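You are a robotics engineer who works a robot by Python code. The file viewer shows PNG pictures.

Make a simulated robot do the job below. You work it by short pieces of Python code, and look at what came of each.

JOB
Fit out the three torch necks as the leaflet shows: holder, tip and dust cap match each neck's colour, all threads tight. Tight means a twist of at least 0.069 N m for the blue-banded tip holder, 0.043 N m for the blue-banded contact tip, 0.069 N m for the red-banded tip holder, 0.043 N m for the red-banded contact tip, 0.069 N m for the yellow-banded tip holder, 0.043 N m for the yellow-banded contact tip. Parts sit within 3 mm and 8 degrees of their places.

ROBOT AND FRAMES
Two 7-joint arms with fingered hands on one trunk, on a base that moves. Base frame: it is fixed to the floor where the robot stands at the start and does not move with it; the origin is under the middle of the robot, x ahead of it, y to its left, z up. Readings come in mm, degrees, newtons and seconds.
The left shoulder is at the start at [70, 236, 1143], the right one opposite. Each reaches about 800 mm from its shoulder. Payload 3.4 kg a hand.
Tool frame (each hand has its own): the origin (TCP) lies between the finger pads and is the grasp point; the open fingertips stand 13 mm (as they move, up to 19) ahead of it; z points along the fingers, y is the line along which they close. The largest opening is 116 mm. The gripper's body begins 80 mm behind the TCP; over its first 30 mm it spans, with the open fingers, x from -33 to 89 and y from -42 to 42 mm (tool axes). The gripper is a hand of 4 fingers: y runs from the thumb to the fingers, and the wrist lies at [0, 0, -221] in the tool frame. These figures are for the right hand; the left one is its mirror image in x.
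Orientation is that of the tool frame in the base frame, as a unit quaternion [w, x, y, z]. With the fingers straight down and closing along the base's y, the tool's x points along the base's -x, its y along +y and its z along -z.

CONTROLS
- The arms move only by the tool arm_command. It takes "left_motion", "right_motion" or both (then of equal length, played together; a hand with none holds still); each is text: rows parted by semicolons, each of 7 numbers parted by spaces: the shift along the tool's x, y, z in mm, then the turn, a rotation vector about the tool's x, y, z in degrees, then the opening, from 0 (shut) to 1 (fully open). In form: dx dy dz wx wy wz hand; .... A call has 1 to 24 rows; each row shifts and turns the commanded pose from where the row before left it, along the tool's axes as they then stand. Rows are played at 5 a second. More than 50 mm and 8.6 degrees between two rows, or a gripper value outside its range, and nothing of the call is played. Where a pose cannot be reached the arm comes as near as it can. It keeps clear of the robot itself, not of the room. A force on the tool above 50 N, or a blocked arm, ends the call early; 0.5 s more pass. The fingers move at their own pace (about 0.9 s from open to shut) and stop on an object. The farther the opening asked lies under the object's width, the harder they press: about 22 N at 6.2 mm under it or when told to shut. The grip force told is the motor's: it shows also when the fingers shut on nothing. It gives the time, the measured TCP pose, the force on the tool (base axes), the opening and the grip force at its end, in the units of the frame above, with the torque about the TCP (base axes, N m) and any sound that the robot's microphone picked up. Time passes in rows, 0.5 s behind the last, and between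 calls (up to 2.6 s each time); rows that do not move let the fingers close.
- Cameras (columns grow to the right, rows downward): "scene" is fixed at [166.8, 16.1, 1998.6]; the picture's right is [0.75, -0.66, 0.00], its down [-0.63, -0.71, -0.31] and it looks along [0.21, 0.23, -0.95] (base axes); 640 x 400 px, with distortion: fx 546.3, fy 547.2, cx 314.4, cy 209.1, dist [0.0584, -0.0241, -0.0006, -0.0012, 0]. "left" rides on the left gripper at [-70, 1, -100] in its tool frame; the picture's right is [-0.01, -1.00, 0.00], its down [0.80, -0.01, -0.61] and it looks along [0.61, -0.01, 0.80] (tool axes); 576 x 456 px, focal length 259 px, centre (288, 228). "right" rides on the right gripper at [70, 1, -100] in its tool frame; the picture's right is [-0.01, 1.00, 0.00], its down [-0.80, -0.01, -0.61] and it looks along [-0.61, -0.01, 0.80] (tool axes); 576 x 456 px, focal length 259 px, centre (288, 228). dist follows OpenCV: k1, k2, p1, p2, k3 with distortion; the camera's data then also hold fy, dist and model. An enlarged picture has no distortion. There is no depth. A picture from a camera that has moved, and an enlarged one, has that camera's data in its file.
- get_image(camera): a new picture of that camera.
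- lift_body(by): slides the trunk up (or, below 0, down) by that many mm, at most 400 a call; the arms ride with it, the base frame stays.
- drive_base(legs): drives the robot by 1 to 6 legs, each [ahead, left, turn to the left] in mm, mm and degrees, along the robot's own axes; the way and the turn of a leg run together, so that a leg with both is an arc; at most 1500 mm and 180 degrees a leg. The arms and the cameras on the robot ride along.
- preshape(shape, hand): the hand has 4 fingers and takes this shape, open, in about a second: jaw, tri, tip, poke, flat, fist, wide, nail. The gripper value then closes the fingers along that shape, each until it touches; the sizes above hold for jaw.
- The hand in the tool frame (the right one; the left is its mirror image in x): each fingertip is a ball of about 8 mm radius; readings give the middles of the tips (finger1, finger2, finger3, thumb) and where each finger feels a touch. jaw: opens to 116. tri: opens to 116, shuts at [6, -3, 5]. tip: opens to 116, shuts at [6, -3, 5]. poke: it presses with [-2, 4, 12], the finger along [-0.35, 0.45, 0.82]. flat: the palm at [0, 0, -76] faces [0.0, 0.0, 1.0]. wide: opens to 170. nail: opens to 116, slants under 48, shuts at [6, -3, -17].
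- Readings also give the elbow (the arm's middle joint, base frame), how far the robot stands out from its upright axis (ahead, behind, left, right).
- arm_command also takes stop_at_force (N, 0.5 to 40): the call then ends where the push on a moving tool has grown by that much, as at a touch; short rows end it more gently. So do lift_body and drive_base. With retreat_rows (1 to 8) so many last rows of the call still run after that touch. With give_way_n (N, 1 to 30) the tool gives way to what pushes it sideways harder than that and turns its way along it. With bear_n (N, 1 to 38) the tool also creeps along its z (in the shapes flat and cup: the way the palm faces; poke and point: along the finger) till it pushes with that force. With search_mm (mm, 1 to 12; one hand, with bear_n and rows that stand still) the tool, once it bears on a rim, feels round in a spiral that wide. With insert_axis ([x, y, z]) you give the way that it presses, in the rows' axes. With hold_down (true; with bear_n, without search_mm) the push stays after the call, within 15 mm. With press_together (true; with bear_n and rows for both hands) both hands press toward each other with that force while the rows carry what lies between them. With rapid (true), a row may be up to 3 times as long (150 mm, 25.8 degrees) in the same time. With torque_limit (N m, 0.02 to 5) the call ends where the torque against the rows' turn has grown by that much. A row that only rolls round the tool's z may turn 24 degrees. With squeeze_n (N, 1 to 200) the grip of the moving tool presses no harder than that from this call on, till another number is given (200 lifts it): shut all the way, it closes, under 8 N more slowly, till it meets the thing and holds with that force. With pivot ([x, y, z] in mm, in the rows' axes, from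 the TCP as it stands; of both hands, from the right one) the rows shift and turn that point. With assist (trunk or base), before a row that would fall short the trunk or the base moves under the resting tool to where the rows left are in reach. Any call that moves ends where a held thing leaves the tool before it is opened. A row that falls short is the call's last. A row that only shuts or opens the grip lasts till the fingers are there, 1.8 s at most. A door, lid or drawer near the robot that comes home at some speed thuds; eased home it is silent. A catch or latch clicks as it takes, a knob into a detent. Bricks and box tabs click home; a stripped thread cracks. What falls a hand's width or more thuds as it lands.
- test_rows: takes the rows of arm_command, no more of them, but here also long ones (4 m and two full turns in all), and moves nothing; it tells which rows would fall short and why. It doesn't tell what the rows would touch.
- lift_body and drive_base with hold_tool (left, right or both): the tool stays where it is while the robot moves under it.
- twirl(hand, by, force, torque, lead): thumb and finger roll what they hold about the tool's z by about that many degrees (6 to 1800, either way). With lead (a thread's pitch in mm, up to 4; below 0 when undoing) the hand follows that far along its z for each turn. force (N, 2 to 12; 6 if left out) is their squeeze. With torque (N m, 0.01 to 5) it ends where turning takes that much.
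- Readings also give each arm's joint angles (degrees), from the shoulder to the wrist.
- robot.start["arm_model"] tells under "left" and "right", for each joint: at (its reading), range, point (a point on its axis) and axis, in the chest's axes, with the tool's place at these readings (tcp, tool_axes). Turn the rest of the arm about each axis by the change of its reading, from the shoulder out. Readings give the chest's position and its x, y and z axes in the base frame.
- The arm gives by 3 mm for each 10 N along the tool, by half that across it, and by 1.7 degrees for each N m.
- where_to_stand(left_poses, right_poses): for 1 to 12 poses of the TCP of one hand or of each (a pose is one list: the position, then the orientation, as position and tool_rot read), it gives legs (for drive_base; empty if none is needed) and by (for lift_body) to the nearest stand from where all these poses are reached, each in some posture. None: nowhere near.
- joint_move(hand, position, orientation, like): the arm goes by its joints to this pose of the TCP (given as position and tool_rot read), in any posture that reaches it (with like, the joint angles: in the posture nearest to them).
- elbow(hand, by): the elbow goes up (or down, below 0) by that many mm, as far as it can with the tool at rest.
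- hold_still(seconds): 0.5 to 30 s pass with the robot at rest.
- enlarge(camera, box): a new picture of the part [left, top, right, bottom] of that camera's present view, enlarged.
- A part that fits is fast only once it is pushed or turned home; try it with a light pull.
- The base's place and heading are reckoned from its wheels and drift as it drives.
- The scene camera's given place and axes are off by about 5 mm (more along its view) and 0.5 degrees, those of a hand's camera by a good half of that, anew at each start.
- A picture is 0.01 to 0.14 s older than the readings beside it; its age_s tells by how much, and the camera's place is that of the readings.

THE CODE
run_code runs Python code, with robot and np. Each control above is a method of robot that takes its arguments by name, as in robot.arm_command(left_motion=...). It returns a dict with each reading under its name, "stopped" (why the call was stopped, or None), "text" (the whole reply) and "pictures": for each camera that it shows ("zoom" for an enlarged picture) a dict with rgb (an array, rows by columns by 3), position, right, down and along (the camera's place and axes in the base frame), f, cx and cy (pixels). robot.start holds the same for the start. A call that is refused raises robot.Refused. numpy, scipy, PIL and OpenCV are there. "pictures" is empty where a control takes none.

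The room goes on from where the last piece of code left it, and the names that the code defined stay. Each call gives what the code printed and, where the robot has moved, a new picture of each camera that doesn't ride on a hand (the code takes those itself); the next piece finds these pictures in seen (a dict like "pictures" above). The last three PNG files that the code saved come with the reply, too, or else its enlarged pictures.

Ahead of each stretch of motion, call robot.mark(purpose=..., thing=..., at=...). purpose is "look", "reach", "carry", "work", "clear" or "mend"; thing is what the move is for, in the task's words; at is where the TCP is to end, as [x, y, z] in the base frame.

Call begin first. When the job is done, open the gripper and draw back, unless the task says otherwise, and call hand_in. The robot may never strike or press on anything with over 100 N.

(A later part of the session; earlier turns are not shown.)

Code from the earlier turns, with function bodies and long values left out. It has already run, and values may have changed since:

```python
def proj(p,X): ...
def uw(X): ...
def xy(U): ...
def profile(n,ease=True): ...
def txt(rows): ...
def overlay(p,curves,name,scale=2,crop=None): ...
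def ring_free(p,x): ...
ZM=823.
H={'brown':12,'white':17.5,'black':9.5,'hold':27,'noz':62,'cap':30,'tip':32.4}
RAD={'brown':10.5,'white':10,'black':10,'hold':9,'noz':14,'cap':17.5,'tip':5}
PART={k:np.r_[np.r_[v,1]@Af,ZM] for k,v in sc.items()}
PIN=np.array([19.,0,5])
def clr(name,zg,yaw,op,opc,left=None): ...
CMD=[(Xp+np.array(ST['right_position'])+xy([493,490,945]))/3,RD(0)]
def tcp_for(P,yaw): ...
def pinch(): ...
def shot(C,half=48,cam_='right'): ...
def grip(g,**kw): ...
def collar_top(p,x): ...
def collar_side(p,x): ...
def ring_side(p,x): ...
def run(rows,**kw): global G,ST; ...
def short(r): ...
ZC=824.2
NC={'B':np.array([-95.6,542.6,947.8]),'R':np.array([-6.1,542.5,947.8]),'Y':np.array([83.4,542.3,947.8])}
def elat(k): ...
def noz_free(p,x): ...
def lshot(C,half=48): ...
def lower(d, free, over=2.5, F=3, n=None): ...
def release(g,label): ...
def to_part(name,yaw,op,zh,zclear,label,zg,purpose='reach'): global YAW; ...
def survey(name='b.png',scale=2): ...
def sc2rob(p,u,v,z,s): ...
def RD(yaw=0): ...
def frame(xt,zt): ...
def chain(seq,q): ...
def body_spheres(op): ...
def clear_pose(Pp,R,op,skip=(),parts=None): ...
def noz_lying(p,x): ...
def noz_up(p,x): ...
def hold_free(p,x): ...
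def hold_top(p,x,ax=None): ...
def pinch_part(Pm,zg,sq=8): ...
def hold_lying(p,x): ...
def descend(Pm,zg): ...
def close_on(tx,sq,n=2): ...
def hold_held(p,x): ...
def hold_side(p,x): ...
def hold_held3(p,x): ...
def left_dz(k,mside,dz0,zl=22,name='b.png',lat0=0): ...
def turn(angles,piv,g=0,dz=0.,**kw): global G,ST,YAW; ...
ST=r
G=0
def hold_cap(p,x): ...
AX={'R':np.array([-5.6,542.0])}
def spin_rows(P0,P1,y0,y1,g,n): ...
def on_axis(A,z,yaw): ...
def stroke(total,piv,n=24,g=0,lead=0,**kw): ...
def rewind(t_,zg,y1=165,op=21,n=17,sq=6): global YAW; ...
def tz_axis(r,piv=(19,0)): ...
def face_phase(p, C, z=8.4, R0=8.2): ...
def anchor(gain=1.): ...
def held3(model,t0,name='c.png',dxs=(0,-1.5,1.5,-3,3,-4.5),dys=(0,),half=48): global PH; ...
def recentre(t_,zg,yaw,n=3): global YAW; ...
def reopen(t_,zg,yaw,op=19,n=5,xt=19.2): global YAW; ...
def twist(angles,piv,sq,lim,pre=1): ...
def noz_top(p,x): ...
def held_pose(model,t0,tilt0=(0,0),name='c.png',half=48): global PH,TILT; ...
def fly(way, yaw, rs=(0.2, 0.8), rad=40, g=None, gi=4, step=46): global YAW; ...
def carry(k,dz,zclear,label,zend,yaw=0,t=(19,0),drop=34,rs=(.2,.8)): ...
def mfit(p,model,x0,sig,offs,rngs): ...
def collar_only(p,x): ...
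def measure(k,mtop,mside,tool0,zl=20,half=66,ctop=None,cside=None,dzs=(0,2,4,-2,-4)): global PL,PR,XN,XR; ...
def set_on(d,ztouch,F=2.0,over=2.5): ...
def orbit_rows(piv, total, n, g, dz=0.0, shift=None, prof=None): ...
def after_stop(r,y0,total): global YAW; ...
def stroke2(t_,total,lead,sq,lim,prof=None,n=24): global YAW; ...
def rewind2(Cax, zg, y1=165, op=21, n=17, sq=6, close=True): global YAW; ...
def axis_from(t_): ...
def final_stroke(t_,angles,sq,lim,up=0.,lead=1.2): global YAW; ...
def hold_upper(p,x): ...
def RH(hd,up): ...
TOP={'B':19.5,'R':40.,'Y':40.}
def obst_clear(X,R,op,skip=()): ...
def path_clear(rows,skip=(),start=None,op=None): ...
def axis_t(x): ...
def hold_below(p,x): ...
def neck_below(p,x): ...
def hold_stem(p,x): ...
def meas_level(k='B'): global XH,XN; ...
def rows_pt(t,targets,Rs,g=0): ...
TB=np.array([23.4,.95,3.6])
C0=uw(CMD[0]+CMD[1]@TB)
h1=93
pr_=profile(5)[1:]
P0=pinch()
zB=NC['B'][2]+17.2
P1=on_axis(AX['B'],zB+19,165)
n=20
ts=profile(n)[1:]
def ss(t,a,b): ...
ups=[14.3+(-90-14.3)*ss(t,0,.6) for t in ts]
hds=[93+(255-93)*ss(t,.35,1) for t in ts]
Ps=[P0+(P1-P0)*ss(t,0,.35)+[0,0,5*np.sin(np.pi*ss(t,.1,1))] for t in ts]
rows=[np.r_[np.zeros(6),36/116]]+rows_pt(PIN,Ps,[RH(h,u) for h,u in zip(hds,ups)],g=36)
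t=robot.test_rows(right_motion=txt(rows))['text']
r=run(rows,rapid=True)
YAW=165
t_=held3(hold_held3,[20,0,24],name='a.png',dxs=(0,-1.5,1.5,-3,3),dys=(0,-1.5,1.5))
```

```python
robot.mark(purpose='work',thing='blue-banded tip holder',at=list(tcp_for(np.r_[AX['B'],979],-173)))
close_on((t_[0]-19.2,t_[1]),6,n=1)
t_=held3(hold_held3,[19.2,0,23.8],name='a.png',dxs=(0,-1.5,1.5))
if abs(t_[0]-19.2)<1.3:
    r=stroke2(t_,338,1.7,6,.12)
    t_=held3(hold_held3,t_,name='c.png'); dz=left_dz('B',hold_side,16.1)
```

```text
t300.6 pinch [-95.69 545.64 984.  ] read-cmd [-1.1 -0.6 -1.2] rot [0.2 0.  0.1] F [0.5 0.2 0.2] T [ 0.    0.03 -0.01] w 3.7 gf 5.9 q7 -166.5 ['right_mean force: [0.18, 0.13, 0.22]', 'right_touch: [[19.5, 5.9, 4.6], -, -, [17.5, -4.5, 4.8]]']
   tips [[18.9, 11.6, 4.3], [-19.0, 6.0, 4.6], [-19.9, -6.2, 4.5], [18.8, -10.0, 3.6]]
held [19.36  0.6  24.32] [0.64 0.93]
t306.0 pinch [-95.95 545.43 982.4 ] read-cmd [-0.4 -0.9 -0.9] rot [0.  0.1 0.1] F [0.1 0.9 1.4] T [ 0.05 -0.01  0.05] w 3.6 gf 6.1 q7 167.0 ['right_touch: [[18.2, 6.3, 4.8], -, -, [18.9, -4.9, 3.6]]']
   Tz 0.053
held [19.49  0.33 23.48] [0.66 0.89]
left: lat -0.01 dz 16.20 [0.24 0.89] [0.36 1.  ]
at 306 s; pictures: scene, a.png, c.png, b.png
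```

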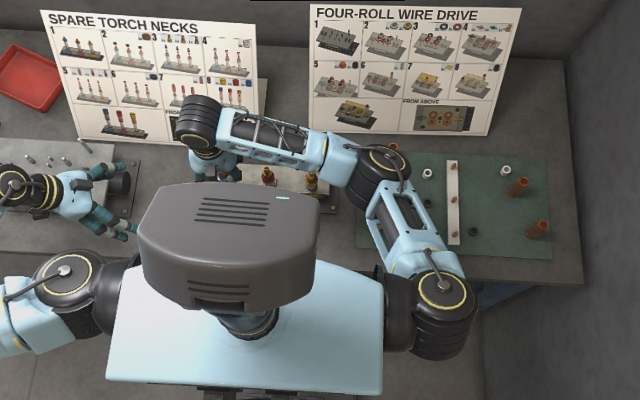

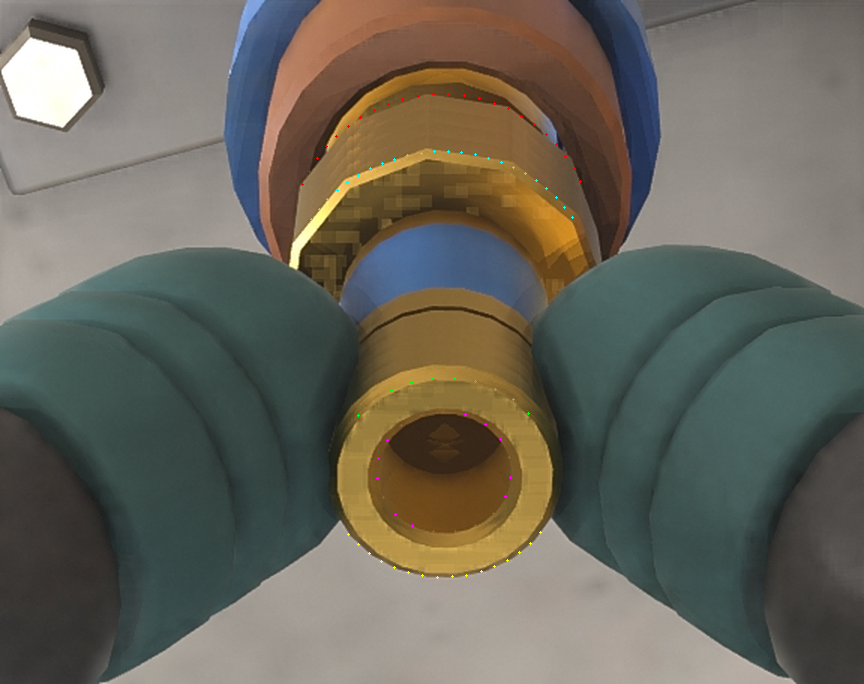

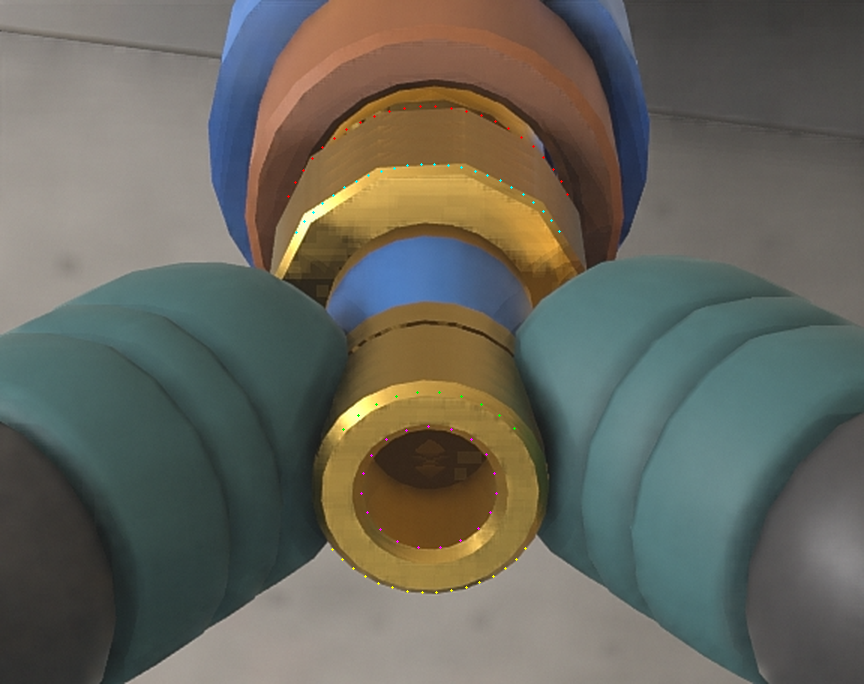

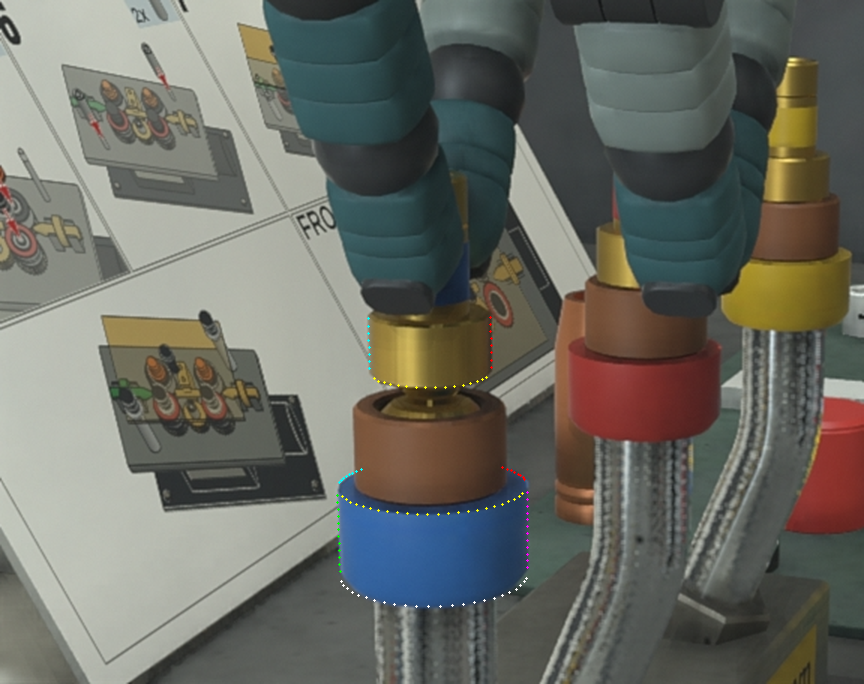

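```python
for i in range(3):
    rewind2(axis_from(t_),19)
    t_=held3(hold_held3,[19.2,0,24],name='a.png',dxs=(0,-1.5,1.5,-3))
    if abs(t_[0]-19.2)>1.6: print('off centre'); break
    r=stroke2(t_,338,1.2,6,.12)
    t_=held3(hold_held3,t_,name='c.png',dxs=(0,-1.5,1.5,-3)); dz=left_dz('B',hold_side,dz-1.1)
    if r['stopped']: break
```

```text
t312.2 pinch [-95.31 545.93 982.93] read-cmd [-1.9 -1.3 -1.6] rot [0. 0. 0.] F [-0.2  0.4 -0.2] T [-0.01  0.    0.02] w 3.6 gf 6.4 q7 -164.9 ['right_mean force: [0.05, 0.08, 0.09]', 'right_touch: [[19.1, 6.1, 4.6], -, -, [17.7, -4.4, 4.8]]']
held [18.53  0.4  23.56] [0.63 0.96]
t317.6 pinch [-95.87 545.82 981.8 ] read-cmd [-1.8 -0.8 -1. ] rot [-0.  -0.   0.2] F [-1.6 -1.3  1.9] T [0.01 0.   0.04] w 4.1 gf 6.3 q7 167.2 ['right_touch: [[17.3, 5.6, 4.7], -, -, [19.4, -4.8, 4.0]]']
   Tz 0.008
held [18.67  0.23 22.92] [0.68 0.91]
left: lat 0.04 dz 15.14 [0.28 0.88] [0.2 1. ]
t323.4 pinch [-95.23 545.49 982.88] read-cmd [ 0.1 -0.4 -1.5] rot [-0.  -0.3  0.1] F [ 0.8 -0.2  0.4] T [-0.01  0.03  0.02] w 4.3 gf 6.0 q7 -165.1 ['right_mean force: [0.11, 0.01, 0.12]', 'right_touch: [[17.6, 5.2, 4.2], -, -, [18.2, -5.6, 4.3]]']
held [18.61 -0.35 23.33] [0.73 0.87]
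t328.7 pinch [-95.74 545.66 981.75] read-cmd [-1.   0.1 -4.1] rot [-0.1 -0.2  0.3] F [-0.1  2.1  1.4] T [ 0.02  0.04 -0.01] w 4.0 gf 5.9 q7 167.2 ['right_touch: [[19.0, 5.7, 5.1], -, -, [17.5, -5.7, 4.9]]']
   Tz -0.008
held [18.37 -0.54 22.42] [0.75 0.88]
left: lat -0.04 dz 14.14 [0.32 0.9 ] [0.38 1.  ]
t334.7 pinch [-95.82 544.94 983.33] read-cmd [-1.7 -0.5 -3. ] rot [0.3 0.1 0. ] F [-0.6  0.1  0.6] T [-0.01  0.01 -0.01] w 2.1 gf 6.1 q7 -164.7 ['right_mean force: [0.18, 0.14, 0.32]', 'right_touch: [[19.3, 6.7, 5.7], -, -, [17.7, -5.3, 4.2]]']
held [19.26  0.75 24.07] [0.67 0.87]
t340.1 pinch [-96.12 544.67 982.2 ] read-cmd [-0.3 -0.8 -2.9] rot [0.3 0.  0.5] F [-2.3  0.4  2.6] T [0.02 0.01 0.06] w 3.5 gf 5.6 q7 167.5 ['right_touch: [[18.1, 6.9, 4.9], -, -, [18.6, -4.8, 5.4]]']
   Tz 0.018
held [19.12  0.5  23.95] [0.61 0.93]
left: lat -0.00 dz 12.99 [0.33 0.89] [0.29 1.  ]
at 340 s; pictures: scene, a.png, c.png, b.png
```

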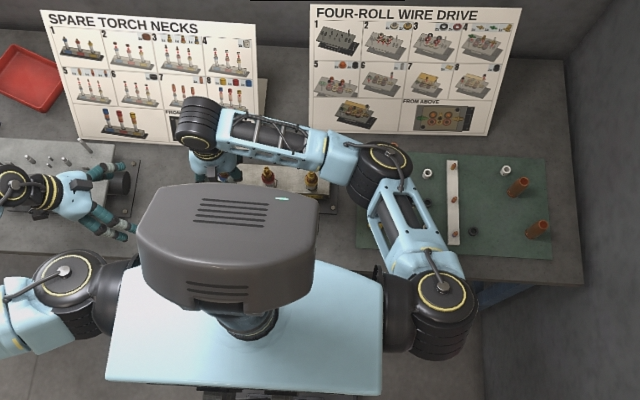

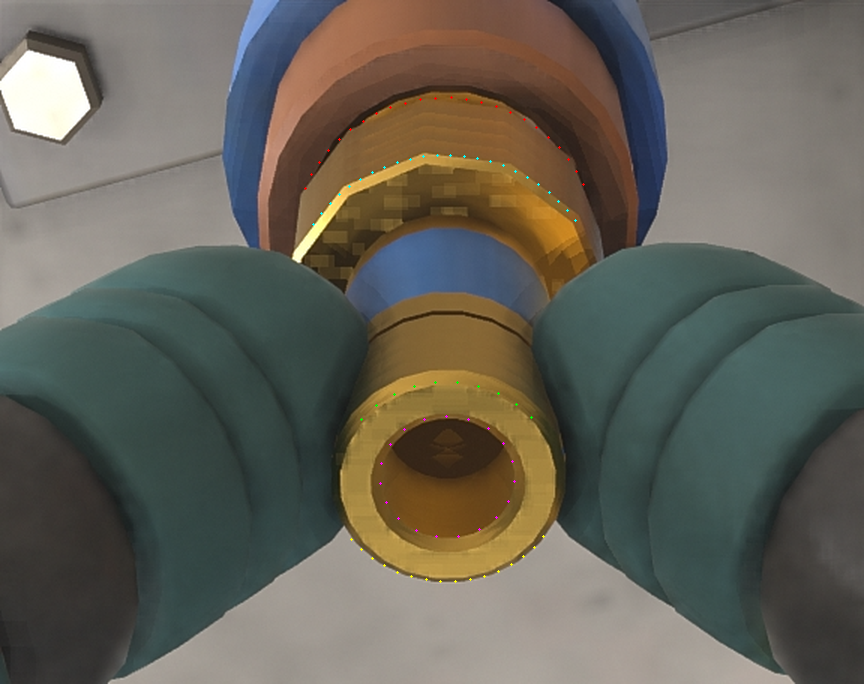

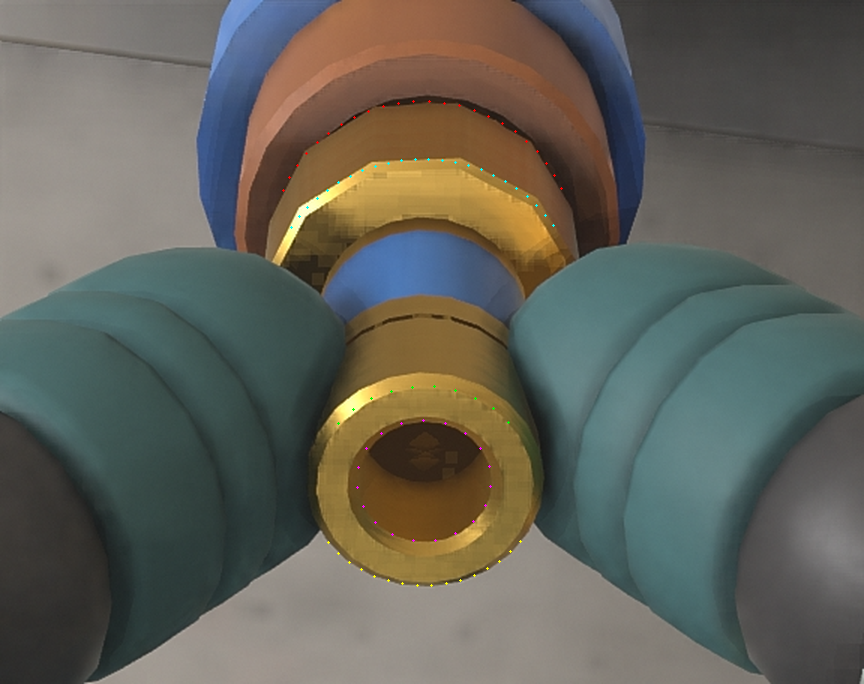

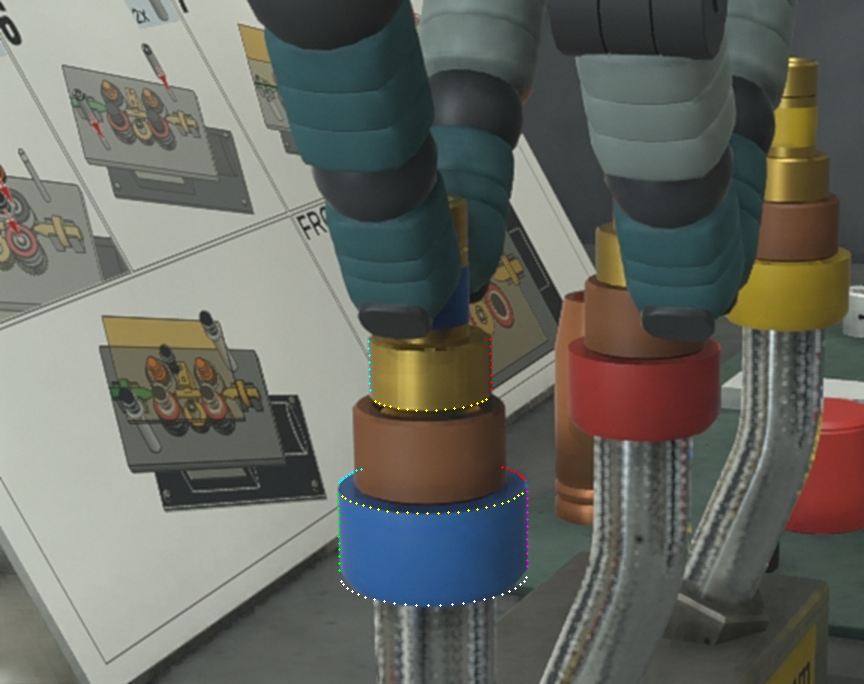

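```python
rewind2(axis_from(t_),5.3,op=27,sq=6)
t_=held3(hold_held3,[19.2,0,10],name='a.png',dxs=(0,-1.5,1.5,-3))
if abs(t_[0]-19.2)<1.6:
    r=stroke2(t_,205,1.2,6,.11,n=15)
    t_=held3(hold_held3,t_,name='c.png',dxs=(0,-1.5,1.5,-3)); dz=left_dz('B',hold_upper,11.9)
```

```text
t346.5 pinch [-95.25 544.82 968.55] read-cmd [ 0.5  1.1 -4.6] rot [0.1 0.1 0.1] F [ 0.2 -0.8 -1. ] T [-0.01  0.   -0.04] w 8.7 gf 6.5 q7 -164.9 ['right_mean force: [-0.37, 0.13, 0.12]', 'right_touch: [[18.5, 8.3, 4.9], -, -, [18.1, -9.2, 4.0]]']
held [18.97 -0.99  9.41] [0.9 0.8]
t350.1 pinch [-97.89 543.93 967.87] read-cmd [-0.6 -1.7 -3.2] rot [-0.1 -0.2  0.4] F [ 1.3 -0.8  0. ] T [-0.01 -0.02  0.08] w 8.7 gf 5.9 q7 32.3 ['right_touch: [[19.0, 6.6, 5.3], -, -, [18.5, -9.0, 3.7]]']
   Tz 0.051
held [19.08 -1.03  9.04] [0.78 0.69]
left: lat 0.11 dz 11.79 [0.34 0.88] [0.22 1.  ]
at 350 s; pictures: scene, a.png, c.png, b.png
```

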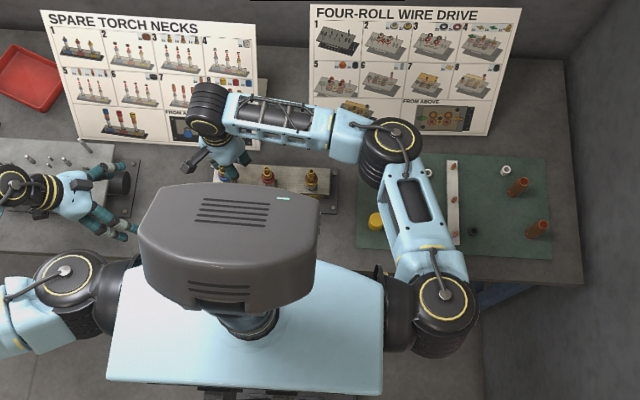

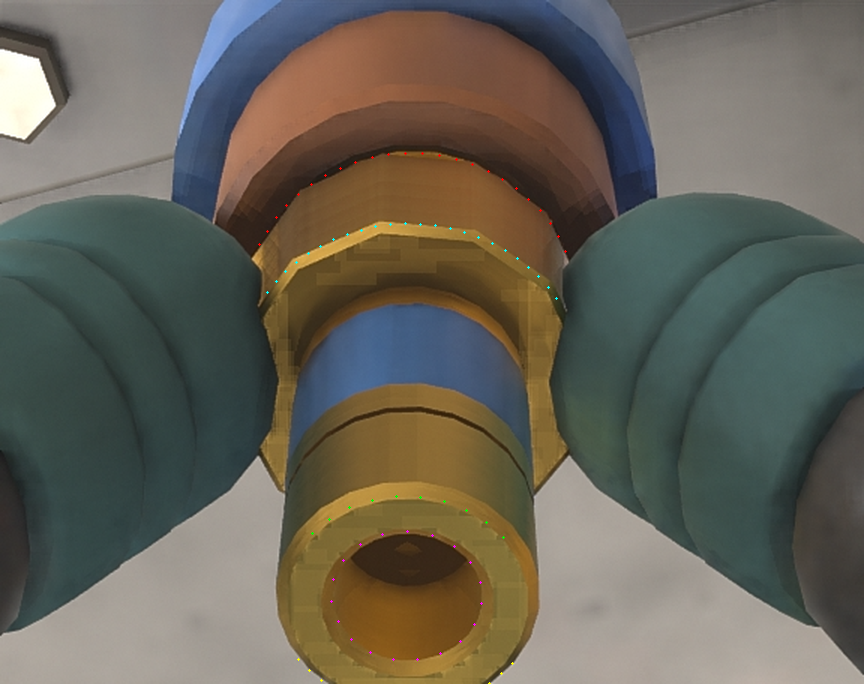

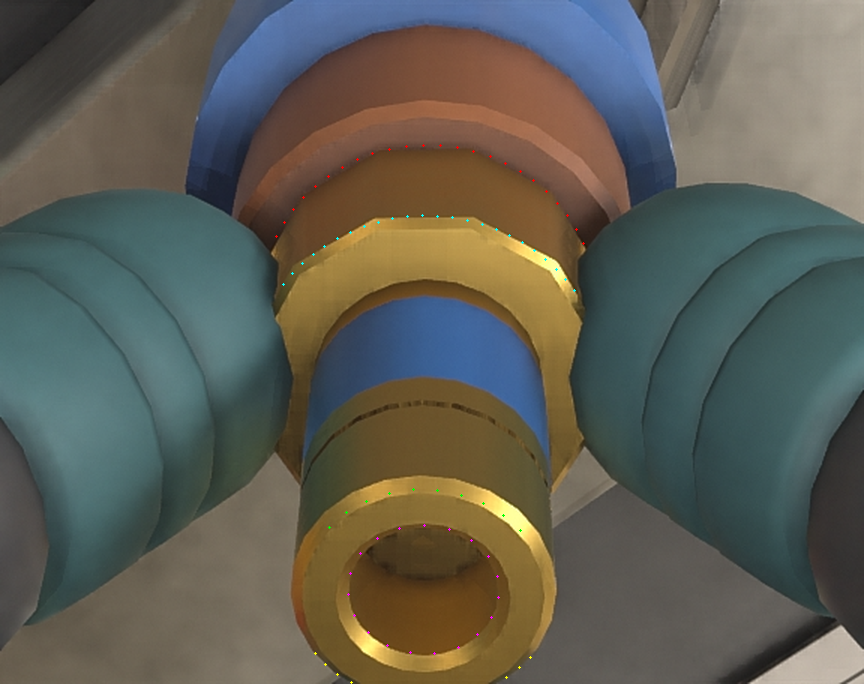

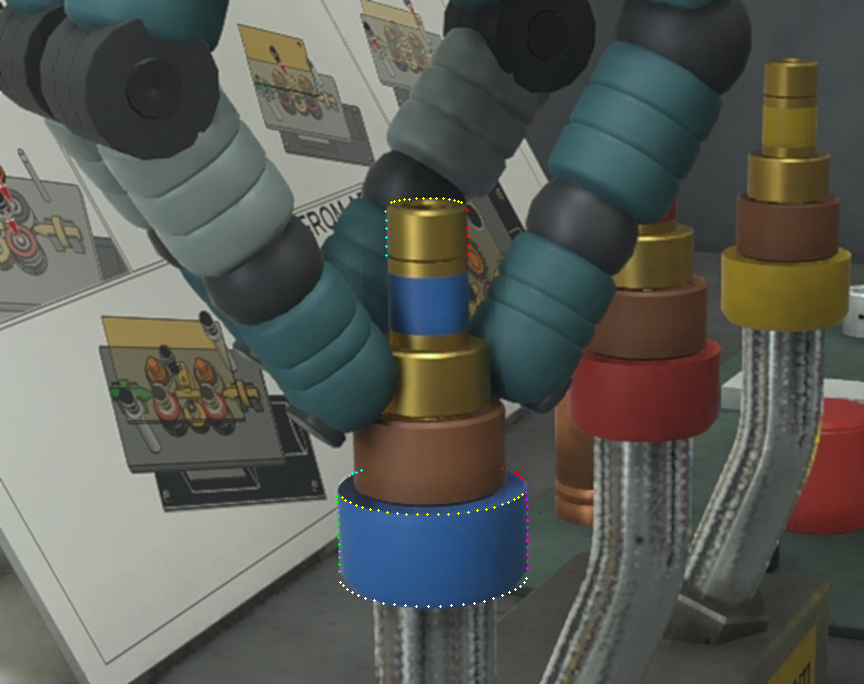

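```python
r=final_stroke(t_,[4]+[6]*13,18,.105,up=.6)
print(r['stopped'])
t_=held3(hold_held3,t_,name='c.png',dxs=(0,-1.5,1.5,-3)); dz=left_dz('B',hold_upper,11.7)
```

```text
t353.7 pinch [-96.75 545.34 968.2 ] read-cmd [-1.1  1.6 -4.5] rot [ 0.  -0.1  0.2] F [-5.   2.6  0.2] T [ 0.01 -0.01  0.12] w 8.5 gf 17.8 q7 117.1 ['right_touch: [[17.8, 7.8, 4.7], -, -, [17.7, -8.9, 4.5]]']
   Tz 0.112 [[18.6, 12.1, 5.0], [-19.9, 6.2, 4.3], [-19.9, -3.8, 3.9], [18.0, -14.3, 4.2]]
None
held [17.2  -0.79  8.8 ] [0.63 0.57]
left: lat -0.02 dz 11.62 [0.29 0.89] [0.42 0.92]
at 354 s; pictures: scene, c.png, b.png
```

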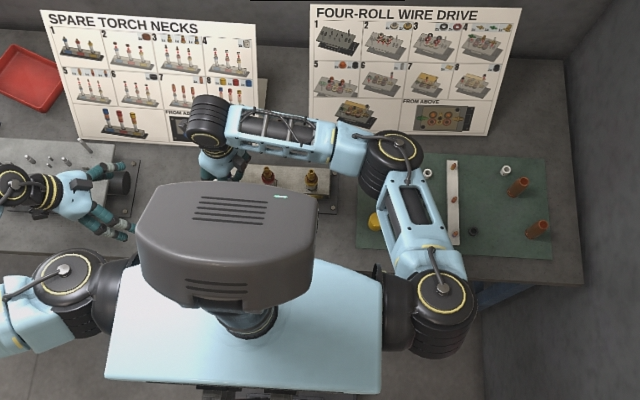

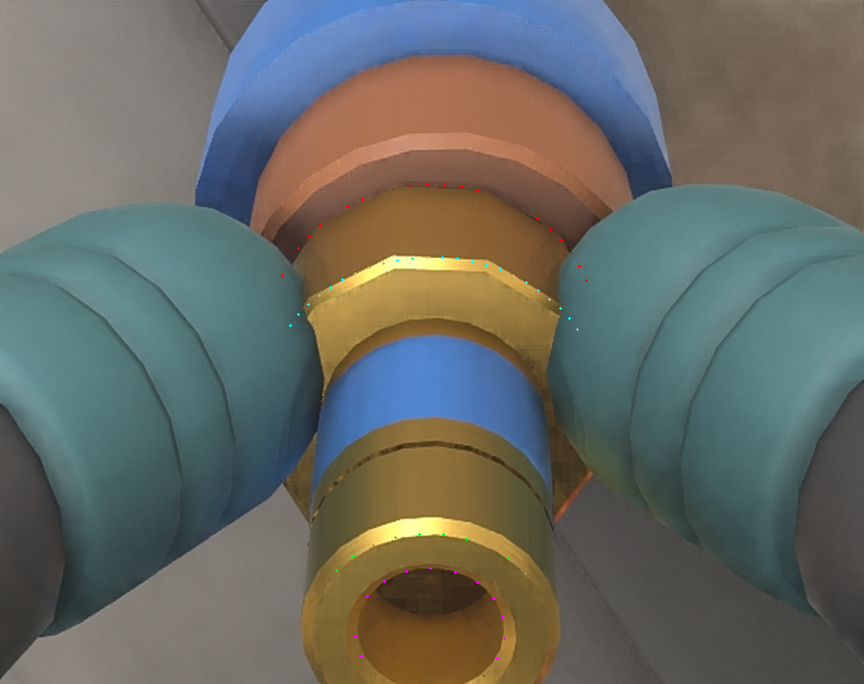

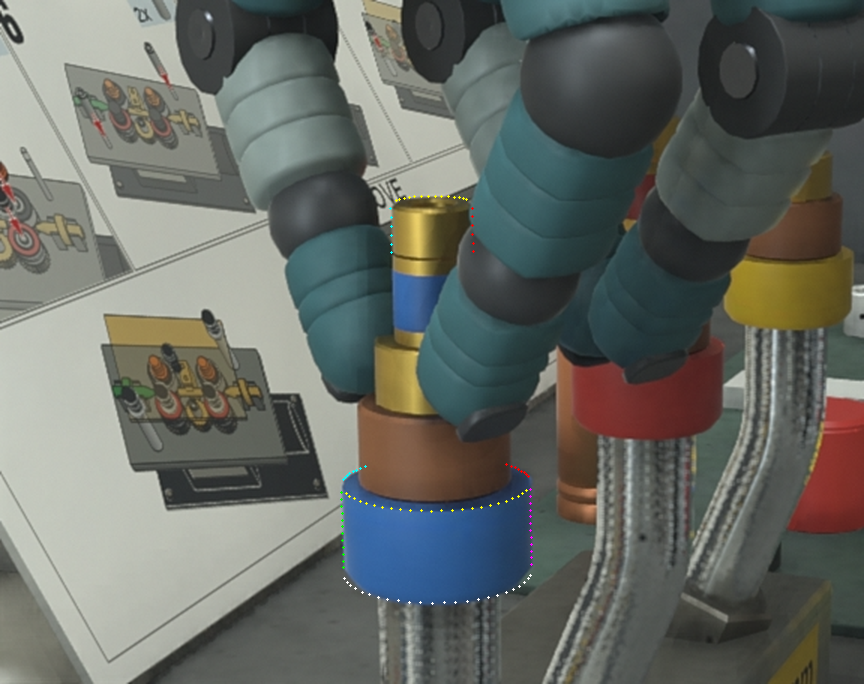

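```python
def tz_mean(n=5,piv=(18.2,0)):
    v=[]
    for i in range(n):
        r=robot.hold_still(seconds=.5); v.append(tz_axis(r,piv))
    print(np.round(v,3),'mean %.3f'%np.mean(v),uw(r['right_force']),r.get('right_mean force')); return np.mean(v)
tz_mean(5,(16.5,-.8))
print(r['text'])
```

```text
[0.12 0.05 0.1  0.03 0.06] mean 0.070 [-2.69  1.7   0.5 ] [-1.56, 2.36, -0.08]
t: 353.7
left_position: [125.0, 518.0, 1000.4]
left_tool_rot: [0.061, 0.932, -0.2, 0.295]
left_force: [-1.3, 0.4, -0.7]
left_ft_torque: [0.02, -0.01, -0.01]
left_grip_width: 115.8
left_gripper_force: 0.0
left_shape: jaw
left_fingertips: [[-18.9, 66.0, 5.2], [18.8, 65.8, 5.6], [19.1, -66.0, 5.5], [-19.4, -66.2, 5.5]]
left_joint angles: [70.6, 119.3, -94.4, 136.9, -64.6, 49.6, 21.4]
left_elbow: [-231.6, 418.0, 1299.1]
right_position: [321.8, 437.4, 968.7]
right_tool_rot: [0.001, 0.621, 0.784, 0.0]
right_force: [-1.7, 5.4, 0.2]
right_ft_torque: [0.0, -0.02, 0.12]
right_grip_width: 8.5
right_gripper_force: 17.8
right_shape: tip
right_fingertips: [[18.6, 12.1, 5.0], [-19.9, 6.2, 4.3], [-19.9, -3.8, 3.9], [18.0, -14.3, 4.2]]
right_touch: [[17.8, 7.8, 4.7], -, -, [17.7, -8.9, 4.5]]
right_joint angles: [67.1, -4.1, -81.3, 84.8, 66.0, -97.5, 117.1]
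right_elbow: [499.2, 185.4, 1162.1]
right joints allow a turn about the tool's z of: [70.0, -290.0]
trunk travel left (down, up): [-771.0, 169.0]
robot x, y, heading: [134.6, 92.7, 44.7]
stands out: [433.0, 263.0, 552.0, 289.0]
chest position: [136.9, 98.4, 1264.7]
chest axes: [[0.7104, 0.7038, -0.0024], [-0.7038, 0.7104, -0.0031], [-0.0004, 0.0039, 1.0]]
at 356 s; pictures: scene
```

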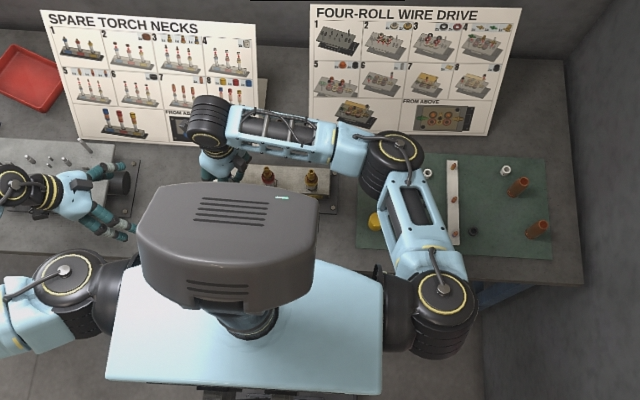

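```python
print(YAW)
reopen(t_,5.0,YAW+10,op=24,n=3,xt=19.2)
t_=held3(hold_held3,[19.2,0,10],name='c.png',dxs=(0,-1.5,1.5,-3))
```

```text
-122
t358.2 pinch [-95.53 543.48 969.4 ] read-cmd [ 0.1  0.4 -5.3] rot [ 0.1 -0.1  0.1] F [0.4 0.  0.3] T [-0.01 -0.02  0.  ] w 25.6 gf 0.0 q7 107.4 []
held [20.83  0.76 10.91] [0.77 0.72]
at 358 s; pictures: scene, c.png
```

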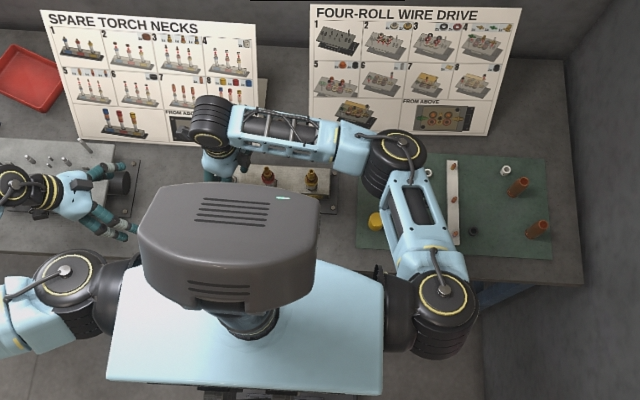

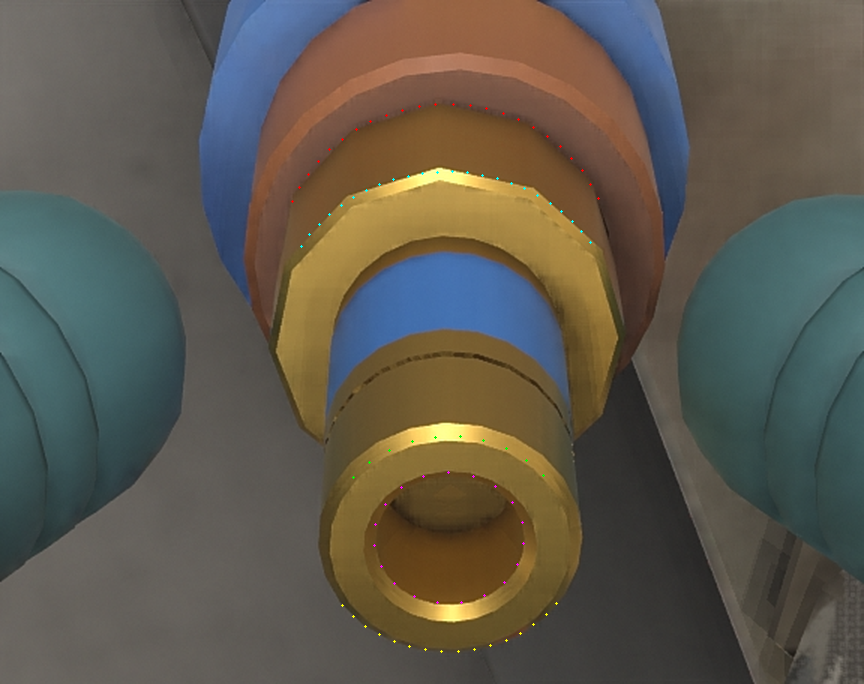

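```python
def tighten(t_,zt,angles,sq,lim,xt=19.3,lead=1.2,gain=1.):
    global YAW
    X0=CMD[0].copy(); sh=np.array([t_[0]-xt,t_[1],t_[2]-zt])*gain
    pre=[np.r_[sh,0,0,0,G/116],np.r_[np.zeros(6),G/116],np.zeros(7)]; CMD[0]=X0+CMD[1]@sh
    total=sum(angles); prof=np.r_[0,np.cumsum(angles)]/total
    rows=pre+orbit_rows((xt-1,0),total,len(angles),0,lead*total/360,prof=prof); CMD[0]=X0; y0=YAW
    r=run(rows,rapid=True,torque_limit=lim,squeeze_n=sq); YAW=y0-total
    if r['stopped']: after_stop(r,y0,total)
    print('   Tz %.3f'%tz_axis(r),r['right_fingertips']); return r
r=tighten(t_,10.1,[4]+[6]*6,18,.1)
t_=held3(hold_held3,[19.2,0,10],name='c.png',dxs=(0,-1.5,1.5,-3)); dz=left_dz('B',hold_upper,11.7)
```

```text
t361.1 pinch [-96.34 545.12 968.46] read-cmd [-0.3 -0.3 -5.7] rot [-0.  -0.1  0.2] F [ 1.2  3.2 -0.7] T [ 0.01 -0.03  0.04] w 9.9 gf 17.9 q7 147.1 ['right_touch: [[19.1, 6.6, 4.7], -, -, [18.3, -9.0, 2.8]]']
   Tz 0.089 [[18.9, 12.0, 3.9], [-18.8, 4.6, 4.3], [-19.6, -5.4, 3.8], [19.3, -14.3, 2.8]]
held [18.42 -0.94  9.62] [0.87 0.69]
left: lat 0.08 dz 10.33 [0.26 0.91] [0.81 0.35]
at 361 s; pictures: scene, c.png, b.png
```

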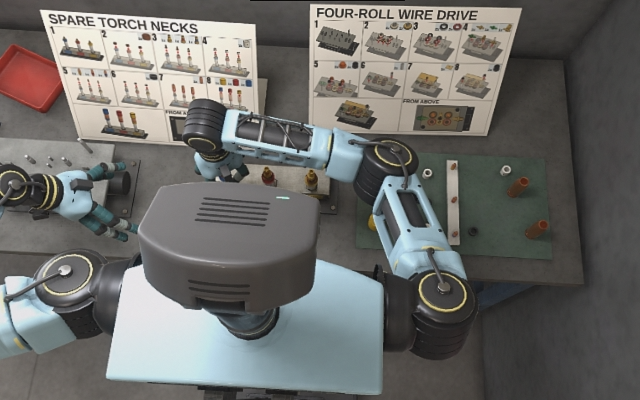

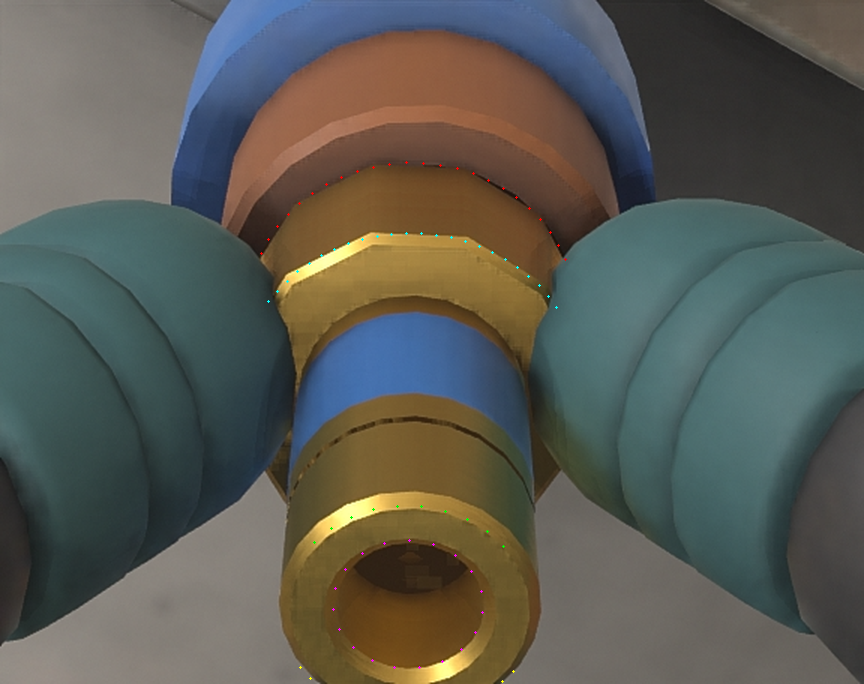

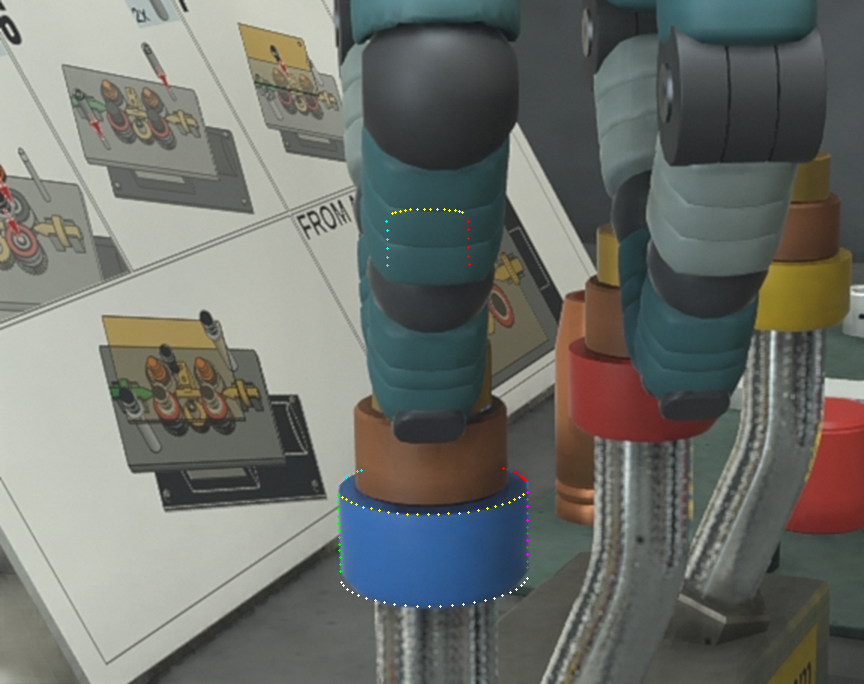

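```python
print(YAW,ST['right_joint angles'][6])
r=final_stroke(t_,[10,10],21,.12,lead=0)
print(r['stopped']); v=tz_axis(r,(t_[0]-1,t_[1])); print(v)
t_=held3(hold_held3,t_,name='c.png',dxs=(0,-1.5,1.5,-3))
```

```text
-152 147.1
t362.0 pinch [-95.72 544.97 968.46] read-cmd [ 0.4  2.5 -1.3] rot [0.4 0.4 0.1] F [-2.4 10.   7.8] T [ 0.2  -0.02  0.01] w 10.5 gf 19.6 q7 166.3 ['right_touch: [[17.9, 5.5, 3.7], -, -, [18.3, -6.8, 3.1]]']
   Tz -0.009 [[18.8, 8.6, 2.0], [-18.8, 4.6, 4.3], [-19.6, -5.4, 3.8], [18.5, -10.9, 1.4]]
None
0.0025606868154999986
held [16.7  -1.69 13.3 ] [1.12 0.62]
at 362 s; pictures: scene, c.png
```

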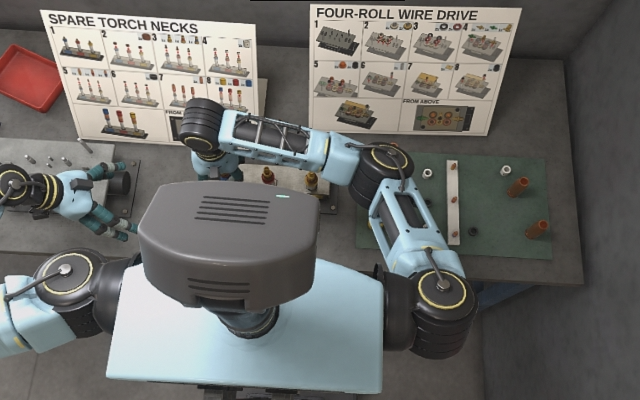

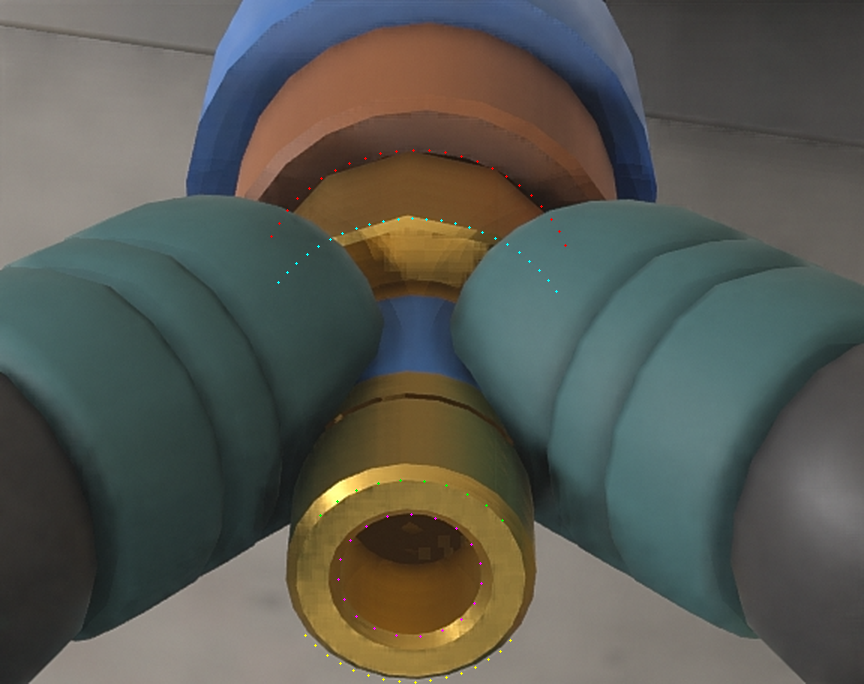

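```python
TOP['B']=40.
for nm in ('whiteA','whiteB','whiteC'):
    print(nm,[(y,)+clr(nm,11.5,y,31,0) for y in range(-180,180,15)])
print(H,RAD,ZM,ZC)
```

```text
whiteA [(-180, np.float64(8.2), 'capR'), (-165, np.float64(4.6), 'strip'), (-150, np.float64(-1.1), 'strip'), (-135, np.float64(-4.6), 'strip'), (-120, np.float64(-5.3), 'strip'), (-105, np.float64(-4.1), 'strip'), (-90, np.float64(0.1), 'strip'), (-75, np.float64(-4.1), 'strip'), (-60, np.float64(-5.3), 'strip'), (-45, np.float64(-4.6), 'strip'), (-30, np.float64(-4.8), 'tipY'), (-15, np.float64(4.5), 'tipY'), (0, np.float64(12.2), 'strip'), (15, np.float64(6.8), 'nozA'), (30, np.float64(11.1), 'nozA'), (45, np.float64(8.2), 'capR'), (60, np.float64(-0.9), 'capR'), (75, np.float64(-2.5), 'capR'), (90, np.float64(3.6), 'capR'), (105, np.float64(9.4), 'nozA'), (120, np.float64(7.2), 'nozA'), (135, np.float64(3.6), 'capR'), (150, np.float64(-2.5), 'capR'), (165, np.float64(-0.9), 'capR')]
whiteB [(-180, np.float64(-10.1), 'nozB'), (-165, np.float64(-7.6), 'nozB'), (-150, np.float64(-8.3), 'nozB'), (-135, np.float64(-10.7), 'nozB'), (-120, np.float64(-12.8), 'nozB'), (-105, np.float64(-12.8), 'nozB'), (-90, np.float64(-7.5), 'nozB'), (-75, np.float64(-12.8), 'nozB'), (-60, np.float64(-12.8), 'nozB'), (-45, np.float64(-4.3), 'nozB'), (-30, np.float64(6.7), 'nozB'), (-15, np.float64(16.8), 'nozB'), (0, np.float64(25.7), 'nozB'), (15, np.float64(30.1), 'nozB'), (30, np.float64(29.2), 'nozB'), (45, np.float64(23.4), 'nozB'), (60, np.float64(14.2), 'nozB'), (75, np.float64(3.8), 'nozB'), (90, np.float64(-7.5), 'nozB'), (105, np.float64(-12.8), 'nozB'), (120, np.float64(-12.8), 'nozB'), (135, np.float64(-9.2), 'nozB'), (150, np.float64(-12.8), 'nozB'), (165, np.float64(-12.8), 'nozB')]
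whiteC [(-180, np.float64(3.1), 'capB'), (-165, np.float64(6.8), 'strip'), (-150, np.float64(-2.8), 'tipB'), (-135, np.float64(-2.6), 'strip'), (-120, np.float64(-3.6), 'strip'), (-105, np.float64(-2.0), 'strip'), (-90, np.float64(2.6), 'strip'), (-75, np.float64(-2.0), 'strip'), (-60, np.float64(-3.9), 'tipB'), (-45, np.float64(-2.6), 'strip'), (-30, np.float64(-3.2), 'capB'), (-15, np.float64(-2.2), 'capB'), (0, np.float64(-4.4), 'capB'), (15, np.float64(-9.5), 'capB'), (30, np.float64(-9.5), 'capB'), (45, np.float64(-9.5), 'capB'), (60, np.float64(-6.5), 'capB'), (75, np.float64(-8.3), 'capB'), (90, np.float64(-9.5), 'capB'), (105, np.float64(-9.5), 'capB'), (120, np.float64(-9.5), 'capB'), (135, np.float64(0.1), 'capB'), (150, np.float64(-3.2), 'capB'), (165, np.float64(-2.2), 'capB')]
{'brown': 12, 'white': 17.5, 'black': 9.5, 'hold': 27.8, 'noz': 70, 'cap': 30, 'tip': 32.4} {'brown': 10.5, 'white': 10, 'black': 10, 'hold': 9, 'noz': 13.4, 'cap': 17.5, 'tip': 5} 823.0 824.2
at 362 s; pictures: none, as the robot has not moved
```

```python
CMD[0]=CMD[0]+[0,0,-4.5]
def hop(name,yaw,op,zh,zclear,label,zg,gopen=None,rs=(.15,.8),lift=None):
    # let go, rise, and fly to above the next part in one flowing move
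    global YAW
    P=np.r_[PART[name][:2]+[.3,.5],ZC]; P0=pinch()
    if gopen is not None: release(gopen,LASTLABEL)
    robot.mark(purpose='reach',thing=label,at=list(tcp_for(P+[0,0,zg],yaw)))
    way=[np.r_[P0[:2],lift or zclear+10],np.r_[max(P0[0]+60,150),(P0[1]*2+P[1])/3,zclear],np.r_[P[:2],max(min(zclear,ZC+145),ZC+zh+25)],P+[0,0,zh]]
    fly(way,yaw,rs=rs,rad=45,g=op if abs(op-G)>=3 else None); return P
LASTLABEL='blue-banded tip holder'
P=hop('whiteC',-168,31,48,1025,'white diffuser',11.5,gopen=31)
anchor(); p=survey('a.png',1.5)
ps=shot(xy(P+[0,0,9]),half=48)
x,q=mfit(ps,ring_free,np.r_[xy(P),10,6,17.5],[3,3,1,.5,.7,1],[np.array([a,b,0]) for a in (-2,0,2) for b in (-2,0,2)],(14,8,4,2.5,2)); print(uw(x[:3]),x[3:],q)
overlay(ps,[proj(ps,c_) for c_ in ring_free(ps,x)],'b.png',1.5)
```

```text
t364.1 pinch [-95.72 544.97 963.96] read-cmd [-0.1  2.8  3.5] rot [ 0.4  0.2 -0. ] F [ 0.5  0.1 -0.2] T [-0.01  0.01  0.03] w 31.6 gf 0.1 q7 166.1 ['right_mean force: [0.41, 0.3, -0.08]']
t368.5 pinch [343.25 482.23 872.2 ] read-cmd [ 0.3  2.3 -0.6] rot [-0.1  0.1  0.1] F [ 0.8 -0.1 -0.3] T [-0.01  0.03  0.  ] w 31.8 gf 0.1 q7 127.0 []
[342.24 481.31 824.01] [ 9.53  5.87 17.7 ] [0.16 0.98]
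at 368 s; pictures: scene, a.png, b.png
```

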